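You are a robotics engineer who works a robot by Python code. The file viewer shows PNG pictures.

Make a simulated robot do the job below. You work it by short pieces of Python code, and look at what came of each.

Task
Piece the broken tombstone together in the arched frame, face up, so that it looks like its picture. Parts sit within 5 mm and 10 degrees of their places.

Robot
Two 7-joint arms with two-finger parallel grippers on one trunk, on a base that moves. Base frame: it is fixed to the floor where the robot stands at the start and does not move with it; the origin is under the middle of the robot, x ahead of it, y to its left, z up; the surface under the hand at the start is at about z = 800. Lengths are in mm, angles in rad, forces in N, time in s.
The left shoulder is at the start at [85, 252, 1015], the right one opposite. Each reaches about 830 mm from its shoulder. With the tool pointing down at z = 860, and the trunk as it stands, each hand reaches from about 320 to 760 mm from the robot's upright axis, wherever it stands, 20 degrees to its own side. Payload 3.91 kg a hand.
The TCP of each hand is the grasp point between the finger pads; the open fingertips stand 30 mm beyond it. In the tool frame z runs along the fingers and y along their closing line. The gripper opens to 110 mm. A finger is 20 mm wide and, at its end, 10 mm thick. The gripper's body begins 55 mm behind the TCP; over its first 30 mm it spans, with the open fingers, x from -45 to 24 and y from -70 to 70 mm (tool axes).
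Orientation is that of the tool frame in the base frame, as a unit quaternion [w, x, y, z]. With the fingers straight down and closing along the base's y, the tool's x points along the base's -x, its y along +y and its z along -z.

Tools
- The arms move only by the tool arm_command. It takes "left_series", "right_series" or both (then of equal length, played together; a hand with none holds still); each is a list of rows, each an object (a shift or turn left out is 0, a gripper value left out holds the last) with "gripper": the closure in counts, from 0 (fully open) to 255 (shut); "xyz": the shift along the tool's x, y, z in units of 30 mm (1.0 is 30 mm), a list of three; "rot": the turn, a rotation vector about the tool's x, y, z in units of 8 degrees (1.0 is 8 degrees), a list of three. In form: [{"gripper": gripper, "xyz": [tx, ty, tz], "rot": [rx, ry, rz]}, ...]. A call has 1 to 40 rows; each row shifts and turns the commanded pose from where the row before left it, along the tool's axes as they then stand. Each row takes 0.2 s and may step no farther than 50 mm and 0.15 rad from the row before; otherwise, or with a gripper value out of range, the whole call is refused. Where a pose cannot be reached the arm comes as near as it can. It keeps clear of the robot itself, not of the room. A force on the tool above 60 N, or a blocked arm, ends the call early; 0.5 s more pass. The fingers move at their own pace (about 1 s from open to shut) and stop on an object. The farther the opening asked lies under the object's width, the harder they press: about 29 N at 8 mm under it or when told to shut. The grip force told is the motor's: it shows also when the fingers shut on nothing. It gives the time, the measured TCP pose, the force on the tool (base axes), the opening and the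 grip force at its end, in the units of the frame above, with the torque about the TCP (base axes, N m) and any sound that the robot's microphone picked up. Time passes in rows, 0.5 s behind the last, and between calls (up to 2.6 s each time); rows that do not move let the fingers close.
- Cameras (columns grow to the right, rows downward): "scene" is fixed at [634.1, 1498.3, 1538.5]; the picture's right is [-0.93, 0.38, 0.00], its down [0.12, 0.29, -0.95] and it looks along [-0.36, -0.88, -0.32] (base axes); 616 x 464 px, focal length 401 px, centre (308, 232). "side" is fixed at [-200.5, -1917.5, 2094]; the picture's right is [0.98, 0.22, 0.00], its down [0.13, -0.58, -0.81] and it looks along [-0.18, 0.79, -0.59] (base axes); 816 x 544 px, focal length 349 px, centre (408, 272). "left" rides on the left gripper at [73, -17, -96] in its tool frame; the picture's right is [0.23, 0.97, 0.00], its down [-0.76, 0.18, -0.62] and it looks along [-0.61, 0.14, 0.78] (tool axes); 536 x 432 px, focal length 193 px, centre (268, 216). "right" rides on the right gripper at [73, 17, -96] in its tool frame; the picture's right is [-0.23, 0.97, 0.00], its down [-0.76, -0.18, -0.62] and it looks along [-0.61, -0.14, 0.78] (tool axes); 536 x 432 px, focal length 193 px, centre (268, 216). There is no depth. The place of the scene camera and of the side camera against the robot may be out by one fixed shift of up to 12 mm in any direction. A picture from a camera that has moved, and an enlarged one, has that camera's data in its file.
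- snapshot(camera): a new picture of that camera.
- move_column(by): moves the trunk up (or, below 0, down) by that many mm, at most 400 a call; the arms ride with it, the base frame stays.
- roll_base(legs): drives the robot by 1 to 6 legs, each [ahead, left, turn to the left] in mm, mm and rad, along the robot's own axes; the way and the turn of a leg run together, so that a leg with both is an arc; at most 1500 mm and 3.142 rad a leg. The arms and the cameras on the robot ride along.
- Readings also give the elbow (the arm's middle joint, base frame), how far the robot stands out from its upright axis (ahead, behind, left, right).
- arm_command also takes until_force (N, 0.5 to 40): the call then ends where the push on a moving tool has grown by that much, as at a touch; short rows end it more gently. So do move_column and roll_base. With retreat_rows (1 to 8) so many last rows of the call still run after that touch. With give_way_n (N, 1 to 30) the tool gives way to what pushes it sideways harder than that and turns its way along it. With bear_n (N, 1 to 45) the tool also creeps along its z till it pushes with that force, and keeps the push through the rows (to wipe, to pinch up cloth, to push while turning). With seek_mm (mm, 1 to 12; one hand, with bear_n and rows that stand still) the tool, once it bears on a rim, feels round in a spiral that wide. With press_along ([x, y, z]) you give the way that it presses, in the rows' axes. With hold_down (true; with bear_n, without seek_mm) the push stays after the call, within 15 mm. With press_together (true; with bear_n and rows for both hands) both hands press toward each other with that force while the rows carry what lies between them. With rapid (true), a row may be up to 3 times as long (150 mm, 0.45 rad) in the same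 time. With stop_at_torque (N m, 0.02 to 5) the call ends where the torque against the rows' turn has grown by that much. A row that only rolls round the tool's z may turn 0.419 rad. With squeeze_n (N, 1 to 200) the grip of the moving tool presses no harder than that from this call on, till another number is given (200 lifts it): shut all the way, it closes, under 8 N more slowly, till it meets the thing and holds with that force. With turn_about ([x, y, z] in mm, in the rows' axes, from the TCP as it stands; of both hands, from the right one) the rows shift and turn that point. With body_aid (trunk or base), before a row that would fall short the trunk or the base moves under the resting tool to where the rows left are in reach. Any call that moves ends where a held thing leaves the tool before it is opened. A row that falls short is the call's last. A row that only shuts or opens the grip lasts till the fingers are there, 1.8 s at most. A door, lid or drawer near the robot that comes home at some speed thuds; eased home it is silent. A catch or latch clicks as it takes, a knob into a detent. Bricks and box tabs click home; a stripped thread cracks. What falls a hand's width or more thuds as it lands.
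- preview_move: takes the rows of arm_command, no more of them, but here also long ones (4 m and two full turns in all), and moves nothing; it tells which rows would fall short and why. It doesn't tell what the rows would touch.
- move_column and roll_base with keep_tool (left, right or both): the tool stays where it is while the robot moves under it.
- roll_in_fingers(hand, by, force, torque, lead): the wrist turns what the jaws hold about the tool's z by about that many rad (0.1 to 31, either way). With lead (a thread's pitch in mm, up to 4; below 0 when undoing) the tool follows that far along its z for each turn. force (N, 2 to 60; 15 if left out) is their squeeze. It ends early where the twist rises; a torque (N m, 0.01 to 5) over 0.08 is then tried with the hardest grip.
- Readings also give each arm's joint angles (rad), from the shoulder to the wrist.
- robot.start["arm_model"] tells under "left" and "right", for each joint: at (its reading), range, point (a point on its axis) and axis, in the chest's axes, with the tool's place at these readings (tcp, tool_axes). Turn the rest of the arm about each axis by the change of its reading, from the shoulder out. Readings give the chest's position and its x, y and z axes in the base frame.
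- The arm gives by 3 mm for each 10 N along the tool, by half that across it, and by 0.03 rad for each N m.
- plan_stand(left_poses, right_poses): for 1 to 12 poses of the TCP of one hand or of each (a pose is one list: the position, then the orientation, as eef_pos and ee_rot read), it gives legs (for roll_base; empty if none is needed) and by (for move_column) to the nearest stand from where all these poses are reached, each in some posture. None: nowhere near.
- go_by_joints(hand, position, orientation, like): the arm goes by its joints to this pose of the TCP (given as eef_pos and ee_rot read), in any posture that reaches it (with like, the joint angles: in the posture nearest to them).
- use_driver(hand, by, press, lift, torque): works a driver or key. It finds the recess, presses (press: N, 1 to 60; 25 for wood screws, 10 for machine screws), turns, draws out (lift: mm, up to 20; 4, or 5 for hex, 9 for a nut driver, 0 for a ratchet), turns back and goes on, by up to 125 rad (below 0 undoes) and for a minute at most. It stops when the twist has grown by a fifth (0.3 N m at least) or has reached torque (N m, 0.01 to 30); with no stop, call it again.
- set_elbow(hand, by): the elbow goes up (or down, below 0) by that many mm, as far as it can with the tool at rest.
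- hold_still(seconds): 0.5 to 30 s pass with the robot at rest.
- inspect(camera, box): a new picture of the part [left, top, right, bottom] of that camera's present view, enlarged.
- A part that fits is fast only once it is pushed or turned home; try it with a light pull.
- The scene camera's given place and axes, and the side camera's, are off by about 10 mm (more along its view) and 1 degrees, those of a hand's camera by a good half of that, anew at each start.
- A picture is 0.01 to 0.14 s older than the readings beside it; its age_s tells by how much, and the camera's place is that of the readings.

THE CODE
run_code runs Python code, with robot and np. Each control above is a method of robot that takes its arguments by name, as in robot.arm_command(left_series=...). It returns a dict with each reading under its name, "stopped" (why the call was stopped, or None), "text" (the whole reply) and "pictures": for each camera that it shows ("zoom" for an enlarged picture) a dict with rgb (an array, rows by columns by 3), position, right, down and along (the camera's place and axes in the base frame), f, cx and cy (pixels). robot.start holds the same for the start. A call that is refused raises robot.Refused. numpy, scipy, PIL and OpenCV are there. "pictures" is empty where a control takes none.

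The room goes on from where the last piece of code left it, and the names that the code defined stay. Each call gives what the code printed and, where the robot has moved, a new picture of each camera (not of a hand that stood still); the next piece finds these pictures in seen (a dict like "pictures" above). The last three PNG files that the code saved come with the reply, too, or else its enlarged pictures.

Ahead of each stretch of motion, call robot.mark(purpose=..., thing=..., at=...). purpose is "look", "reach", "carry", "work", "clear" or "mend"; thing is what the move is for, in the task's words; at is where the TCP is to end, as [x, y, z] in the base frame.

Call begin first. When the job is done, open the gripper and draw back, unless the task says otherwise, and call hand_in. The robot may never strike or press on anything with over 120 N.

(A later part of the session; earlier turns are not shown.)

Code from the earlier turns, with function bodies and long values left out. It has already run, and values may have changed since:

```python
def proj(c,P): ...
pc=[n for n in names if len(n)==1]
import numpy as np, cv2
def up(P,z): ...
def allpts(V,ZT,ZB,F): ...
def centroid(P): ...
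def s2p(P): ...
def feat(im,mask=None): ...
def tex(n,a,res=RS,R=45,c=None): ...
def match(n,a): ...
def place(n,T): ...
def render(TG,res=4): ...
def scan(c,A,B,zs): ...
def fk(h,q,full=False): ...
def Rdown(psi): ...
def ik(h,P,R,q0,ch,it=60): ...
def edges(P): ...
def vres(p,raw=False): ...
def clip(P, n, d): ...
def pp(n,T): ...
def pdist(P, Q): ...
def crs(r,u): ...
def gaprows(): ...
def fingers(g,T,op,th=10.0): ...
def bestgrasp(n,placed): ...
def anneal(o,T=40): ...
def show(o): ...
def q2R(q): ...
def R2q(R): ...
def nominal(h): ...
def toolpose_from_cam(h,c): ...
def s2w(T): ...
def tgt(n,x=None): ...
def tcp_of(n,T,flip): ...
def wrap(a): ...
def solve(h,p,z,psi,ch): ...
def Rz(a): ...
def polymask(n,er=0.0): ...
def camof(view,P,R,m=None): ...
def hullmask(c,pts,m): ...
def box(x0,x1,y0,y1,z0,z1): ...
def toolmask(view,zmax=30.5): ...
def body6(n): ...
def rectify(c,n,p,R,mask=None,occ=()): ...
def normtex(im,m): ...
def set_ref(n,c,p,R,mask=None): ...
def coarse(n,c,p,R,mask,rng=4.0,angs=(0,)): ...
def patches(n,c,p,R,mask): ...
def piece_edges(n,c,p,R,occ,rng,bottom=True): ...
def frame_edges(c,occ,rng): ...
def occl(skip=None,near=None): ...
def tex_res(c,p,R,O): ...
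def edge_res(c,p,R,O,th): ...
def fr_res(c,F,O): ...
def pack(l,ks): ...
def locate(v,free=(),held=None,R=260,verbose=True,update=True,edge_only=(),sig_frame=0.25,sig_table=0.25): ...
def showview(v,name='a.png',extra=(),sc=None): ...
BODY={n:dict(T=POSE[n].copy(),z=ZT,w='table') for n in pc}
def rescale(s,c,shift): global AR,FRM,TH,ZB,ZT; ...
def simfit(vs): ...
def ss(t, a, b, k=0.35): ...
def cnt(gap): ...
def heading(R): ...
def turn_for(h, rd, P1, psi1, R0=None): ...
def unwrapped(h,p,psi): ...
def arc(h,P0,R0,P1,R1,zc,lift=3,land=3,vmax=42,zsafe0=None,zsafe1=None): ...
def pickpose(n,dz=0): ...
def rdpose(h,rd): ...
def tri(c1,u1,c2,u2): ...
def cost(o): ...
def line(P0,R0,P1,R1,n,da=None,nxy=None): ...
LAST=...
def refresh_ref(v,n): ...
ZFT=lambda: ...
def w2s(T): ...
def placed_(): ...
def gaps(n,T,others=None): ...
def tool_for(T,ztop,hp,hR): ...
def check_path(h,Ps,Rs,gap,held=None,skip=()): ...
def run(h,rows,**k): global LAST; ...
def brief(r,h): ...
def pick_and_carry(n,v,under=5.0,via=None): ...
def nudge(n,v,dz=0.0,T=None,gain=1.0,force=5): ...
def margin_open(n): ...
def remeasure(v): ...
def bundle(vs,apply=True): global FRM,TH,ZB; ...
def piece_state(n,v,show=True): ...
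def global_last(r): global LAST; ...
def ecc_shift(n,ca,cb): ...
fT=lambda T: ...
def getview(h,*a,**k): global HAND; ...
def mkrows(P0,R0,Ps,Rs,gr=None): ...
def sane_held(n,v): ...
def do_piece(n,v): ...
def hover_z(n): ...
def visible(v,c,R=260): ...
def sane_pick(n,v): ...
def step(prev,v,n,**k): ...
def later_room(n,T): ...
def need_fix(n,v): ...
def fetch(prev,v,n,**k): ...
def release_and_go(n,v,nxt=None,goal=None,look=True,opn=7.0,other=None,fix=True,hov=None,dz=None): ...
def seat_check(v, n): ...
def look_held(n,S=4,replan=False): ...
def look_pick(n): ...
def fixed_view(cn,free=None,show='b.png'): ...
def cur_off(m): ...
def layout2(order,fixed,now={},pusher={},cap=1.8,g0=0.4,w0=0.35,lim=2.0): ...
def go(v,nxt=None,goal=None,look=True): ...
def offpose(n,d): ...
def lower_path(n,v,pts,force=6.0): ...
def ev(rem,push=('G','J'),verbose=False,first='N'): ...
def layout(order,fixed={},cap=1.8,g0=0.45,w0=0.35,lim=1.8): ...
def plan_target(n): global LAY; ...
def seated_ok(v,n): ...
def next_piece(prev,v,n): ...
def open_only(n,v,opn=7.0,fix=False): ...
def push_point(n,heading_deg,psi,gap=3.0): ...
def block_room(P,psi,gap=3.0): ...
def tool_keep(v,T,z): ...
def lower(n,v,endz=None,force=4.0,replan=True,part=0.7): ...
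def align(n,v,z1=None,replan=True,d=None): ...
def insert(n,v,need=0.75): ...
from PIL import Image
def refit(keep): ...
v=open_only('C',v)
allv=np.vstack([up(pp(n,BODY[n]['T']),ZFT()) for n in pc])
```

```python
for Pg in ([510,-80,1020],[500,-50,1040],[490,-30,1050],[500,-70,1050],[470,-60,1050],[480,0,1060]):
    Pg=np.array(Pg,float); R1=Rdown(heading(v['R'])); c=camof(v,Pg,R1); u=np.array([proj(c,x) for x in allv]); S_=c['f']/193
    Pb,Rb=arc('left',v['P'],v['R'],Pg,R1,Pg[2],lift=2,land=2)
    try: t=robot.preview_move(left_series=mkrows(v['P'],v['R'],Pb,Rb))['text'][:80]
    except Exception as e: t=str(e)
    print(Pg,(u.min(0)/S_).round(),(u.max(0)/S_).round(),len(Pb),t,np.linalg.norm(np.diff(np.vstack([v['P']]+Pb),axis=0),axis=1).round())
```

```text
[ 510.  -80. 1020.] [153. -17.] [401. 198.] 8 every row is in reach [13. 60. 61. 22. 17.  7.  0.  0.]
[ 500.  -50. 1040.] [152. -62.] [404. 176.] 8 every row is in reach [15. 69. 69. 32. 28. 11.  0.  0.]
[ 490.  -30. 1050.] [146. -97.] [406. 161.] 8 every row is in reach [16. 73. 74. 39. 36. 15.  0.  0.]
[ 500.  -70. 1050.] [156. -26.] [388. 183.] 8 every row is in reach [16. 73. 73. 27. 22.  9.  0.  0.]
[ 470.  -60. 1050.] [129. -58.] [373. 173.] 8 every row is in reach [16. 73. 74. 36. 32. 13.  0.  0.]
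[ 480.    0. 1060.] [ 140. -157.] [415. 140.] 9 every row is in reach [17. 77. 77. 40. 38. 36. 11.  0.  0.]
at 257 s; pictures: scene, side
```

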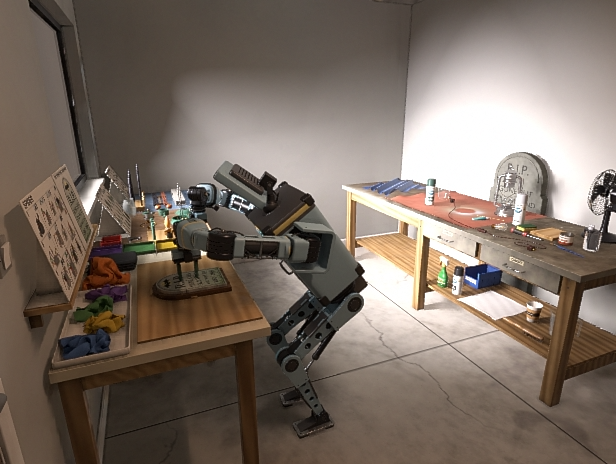

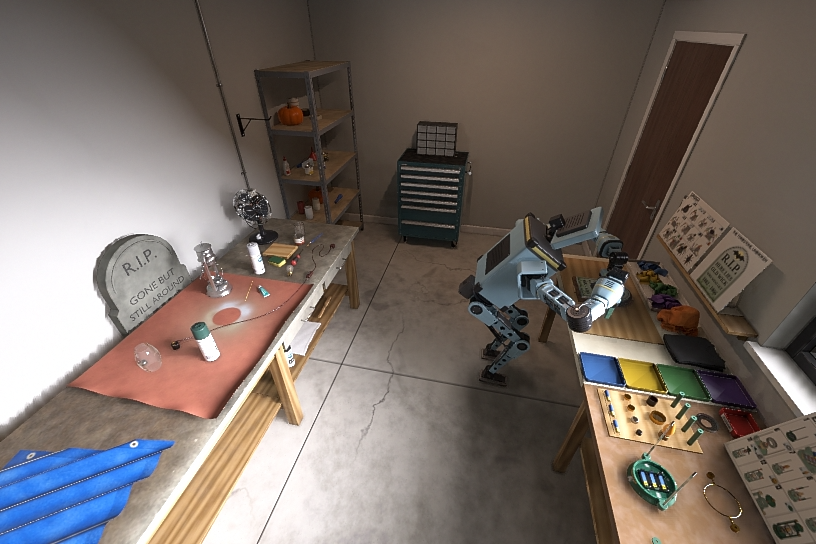

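```python
go(v,goal=(np.array([470,170,955.]),Rdown(heading(v['R']))))
z1=robot.inspect(camera='scene',box=[140,252,243,316])['pictures']['zoom']
z2=robot.inspect(camera='right',box=[380,30,536,270])['pictures']['zoom']
z3=robot.inspect(camera='side',box=[540,180,790,350])['pictures']['zoom']
for nm,z in (('a',z1),('b',z2),('c',z3)):
    im=Image.fromarray(np.asarray(z['rgb']).astype(np.uint8)); s=1200/max(im.size); im.resize((int(im.size[0]*s),int(im.size[1]*s)),Image.LANCZOS).save(nm+'.png')
```

```text
t 260.4 stopped None left [469.8, 169.3, 955.0] F [-0.4, 0.1, 0.0] gap 79.3 grip 0.0 q [2.5, 1.0, -1.6, 2.0, -1.3, 1.7, -0.4]
at 260 s; pictures: scene, left, side, a.png, b.png, c.png
```

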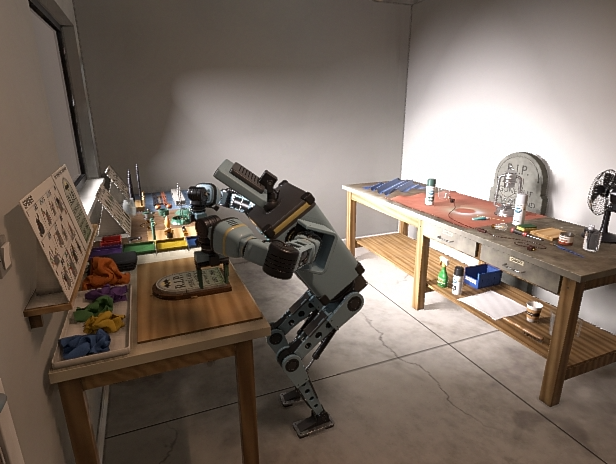

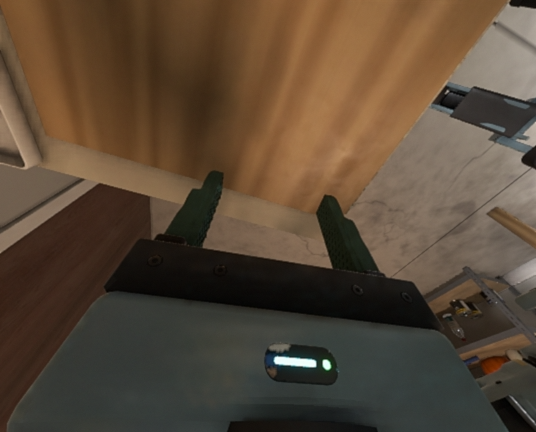

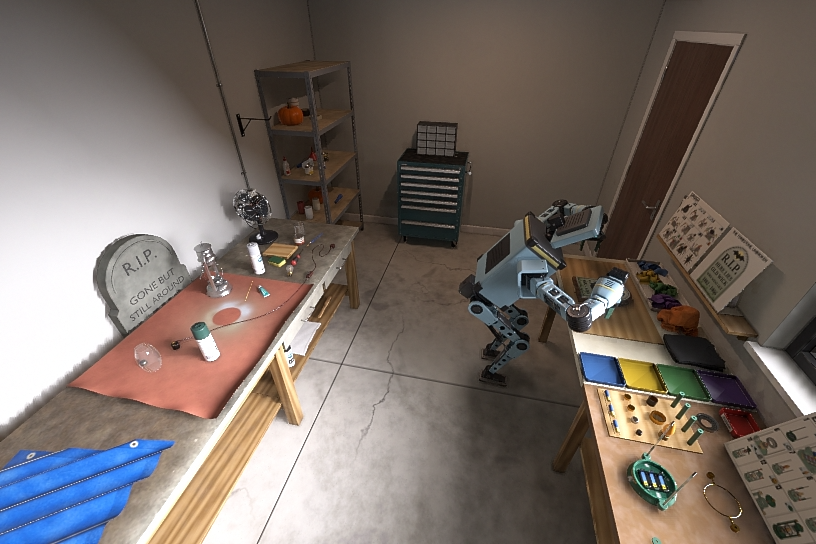

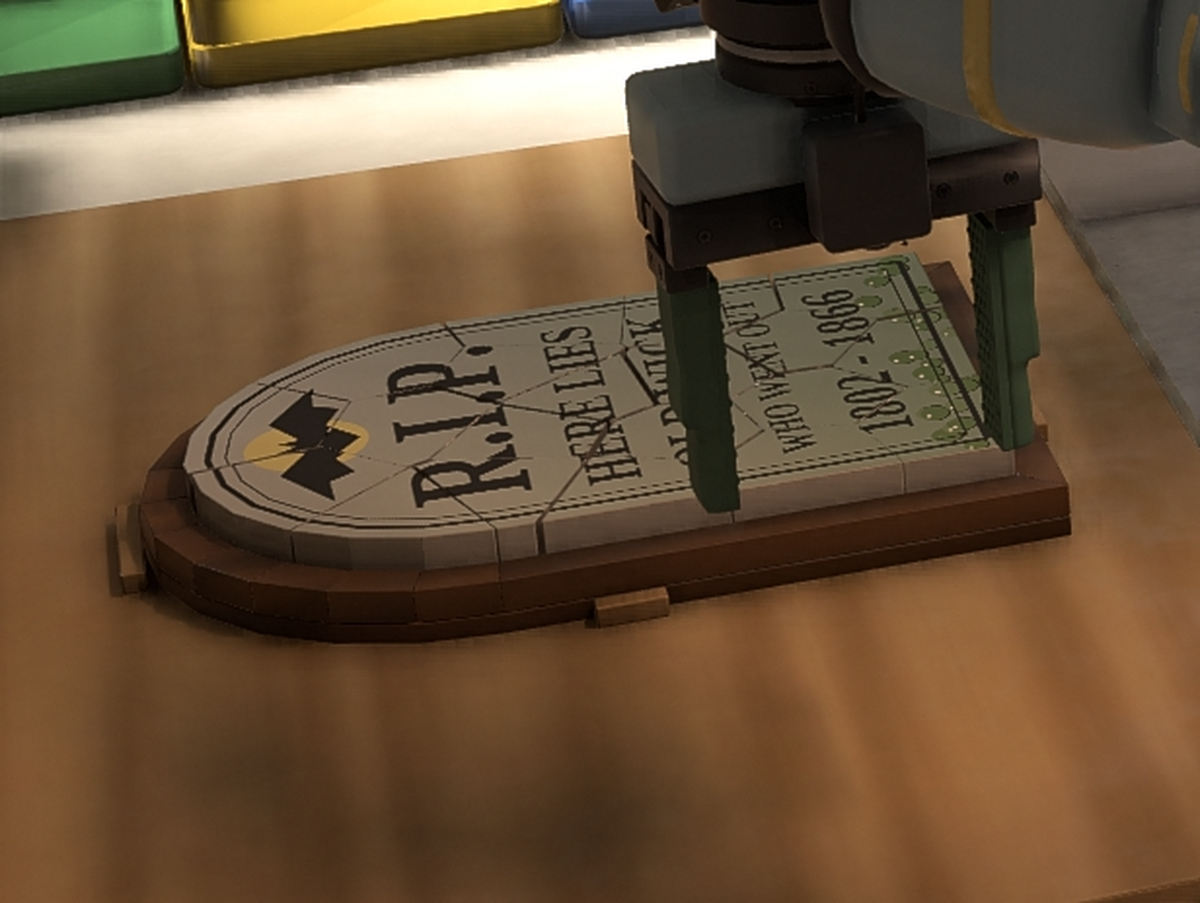

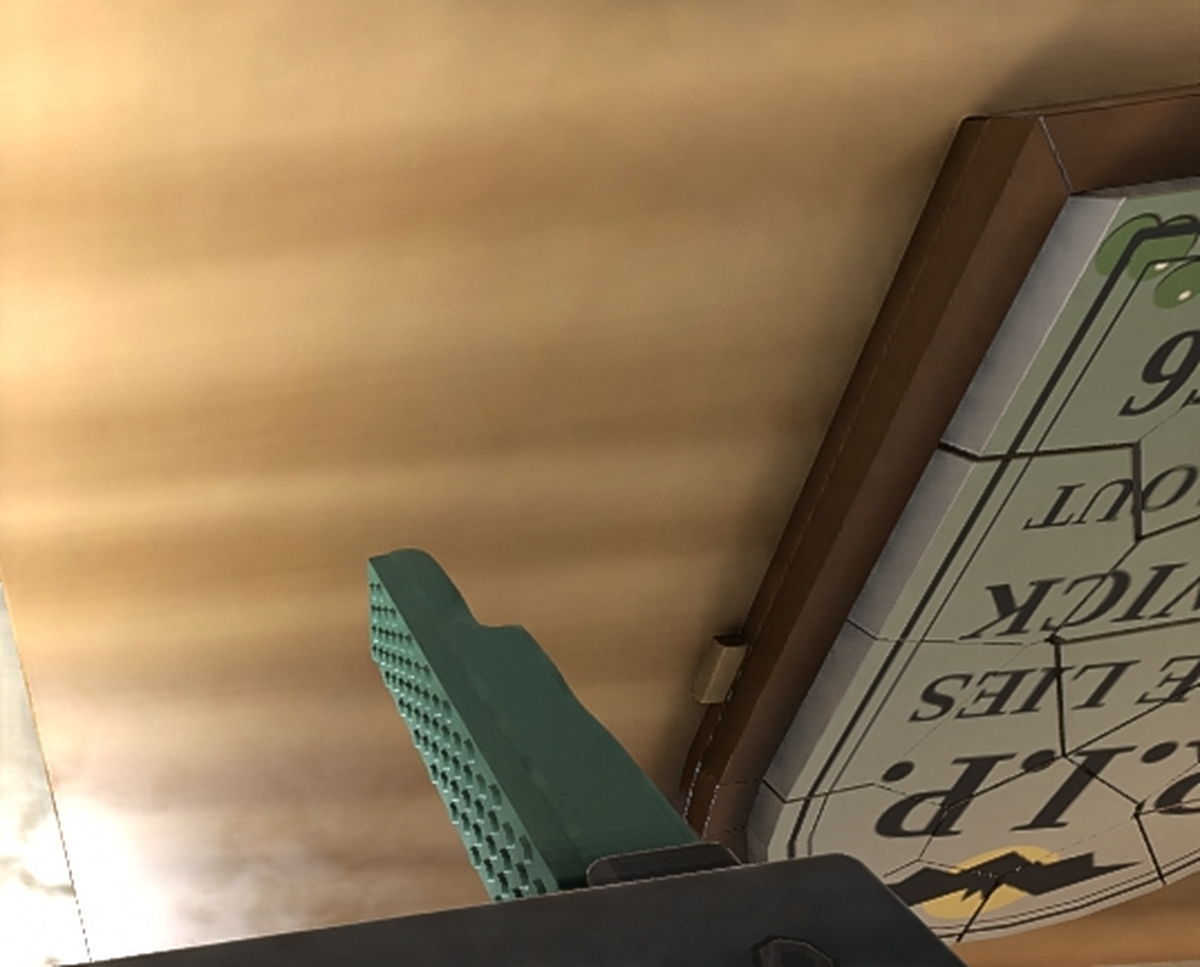

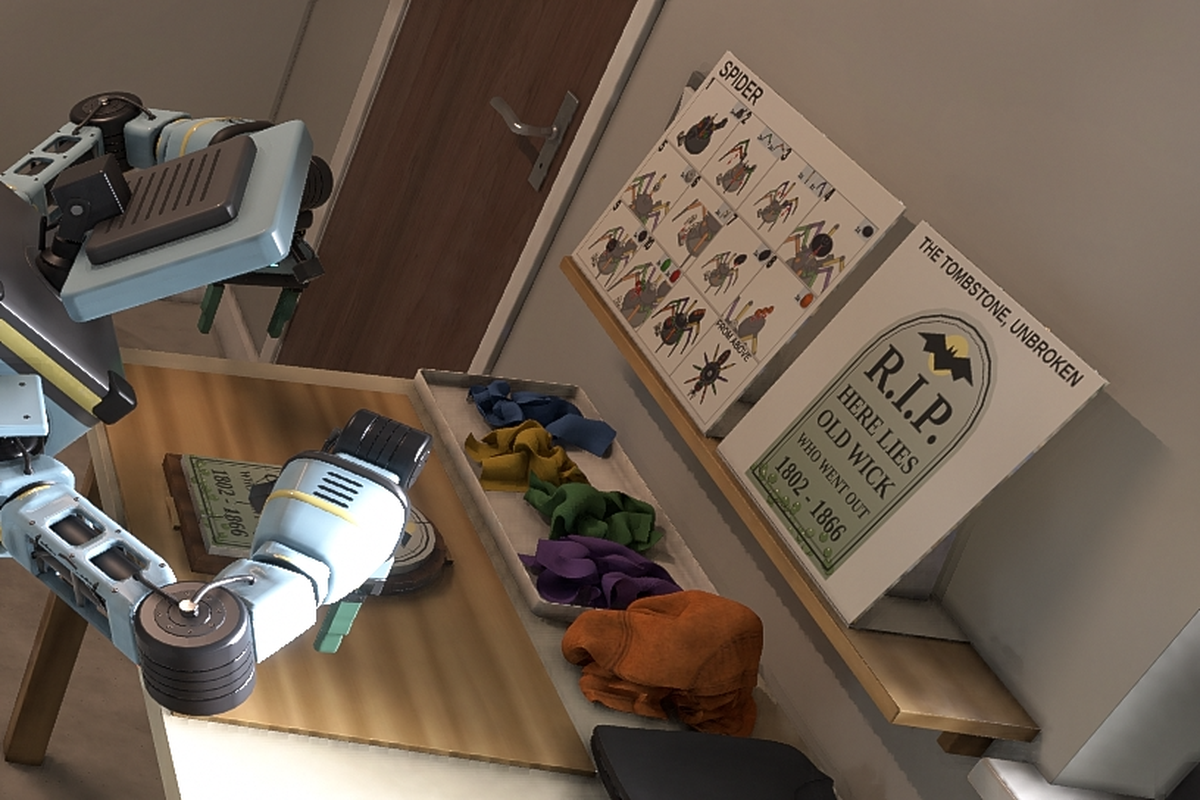

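```python
try: fixed_view('scene')
except Exception as e: print('err',e)
offs=np.array([cur_off(n) for n in pc]); print(len(offs),'max mm',np.linalg.norm(offs[:,:2],axis=1).max().round(2),'max deg',np.degrees(np.abs(offs[:,2])).max().round(2))
print(LAST['left_eef_pos'],LAST['left_finger_gap'],LAST['right_eef_pos'],LAST['right_finger_gap'])
```

```text
scene A[0.92: 0.1,0.1,-0.0d] B[0.65: 0.4,0.1,-0.2d] C[0.93: 0.2,0.0,0.1d] D[0.91: -0.0,-0.2,0.1d] F[0.96: 0.2,0.1,0.1d] G[0.97: 0.0,0.2,0.1d] I[0.94: -0.0,0.2,-0.1d] J[0.95: 0.1,-0.1,0.0d] K[0.77: -1.8,0.2,0.5d] L[0.98: 0.1,0.1,-0.1d] M[0.95: -0.0,-0.0,0.1d] N[0.98: 0.3,0.1,0.3d] O[0.99: 0.2,0.1,-0.0d] P[0.99: 0.1,0.1,0.0d] Q[0.76: -0.0,0.2,-0.1d] S[0.90: 0.1,0.0,-0.1d] T[0.80: -0.2,0.2,0.1d]
20 max mm 2.16 max deg 0.95
[469.8, 169.3, 955.0] 79.3 [442.2, -418.8, 949.9] 80.0
at 260 s; pictures: 1910_zoom.png, 1911_zoom.png, 1912_zoom.png
```

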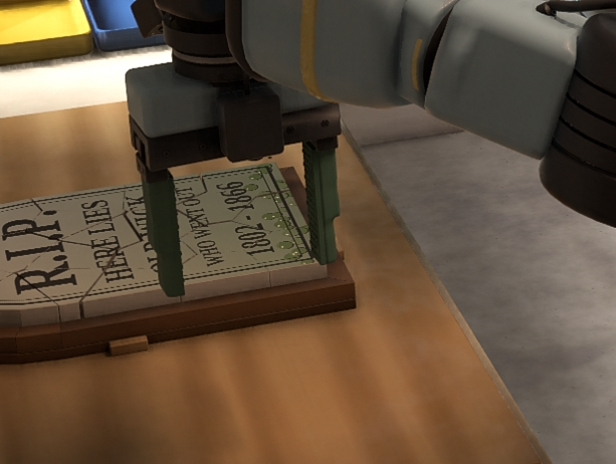

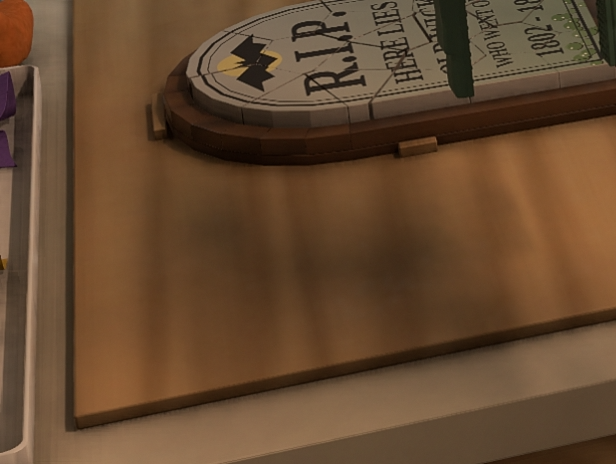

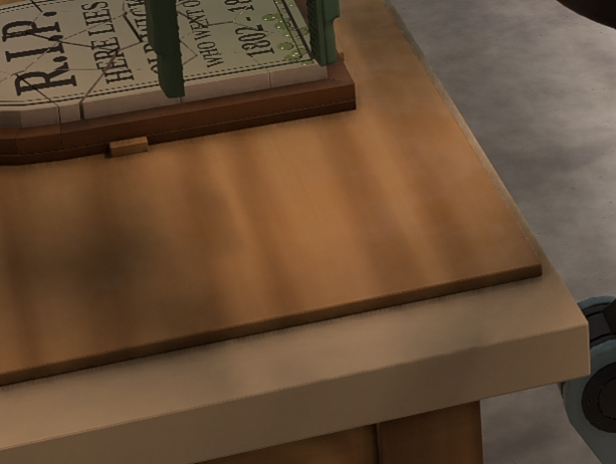

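Request:
hand_in()

```text
Handed in.
```

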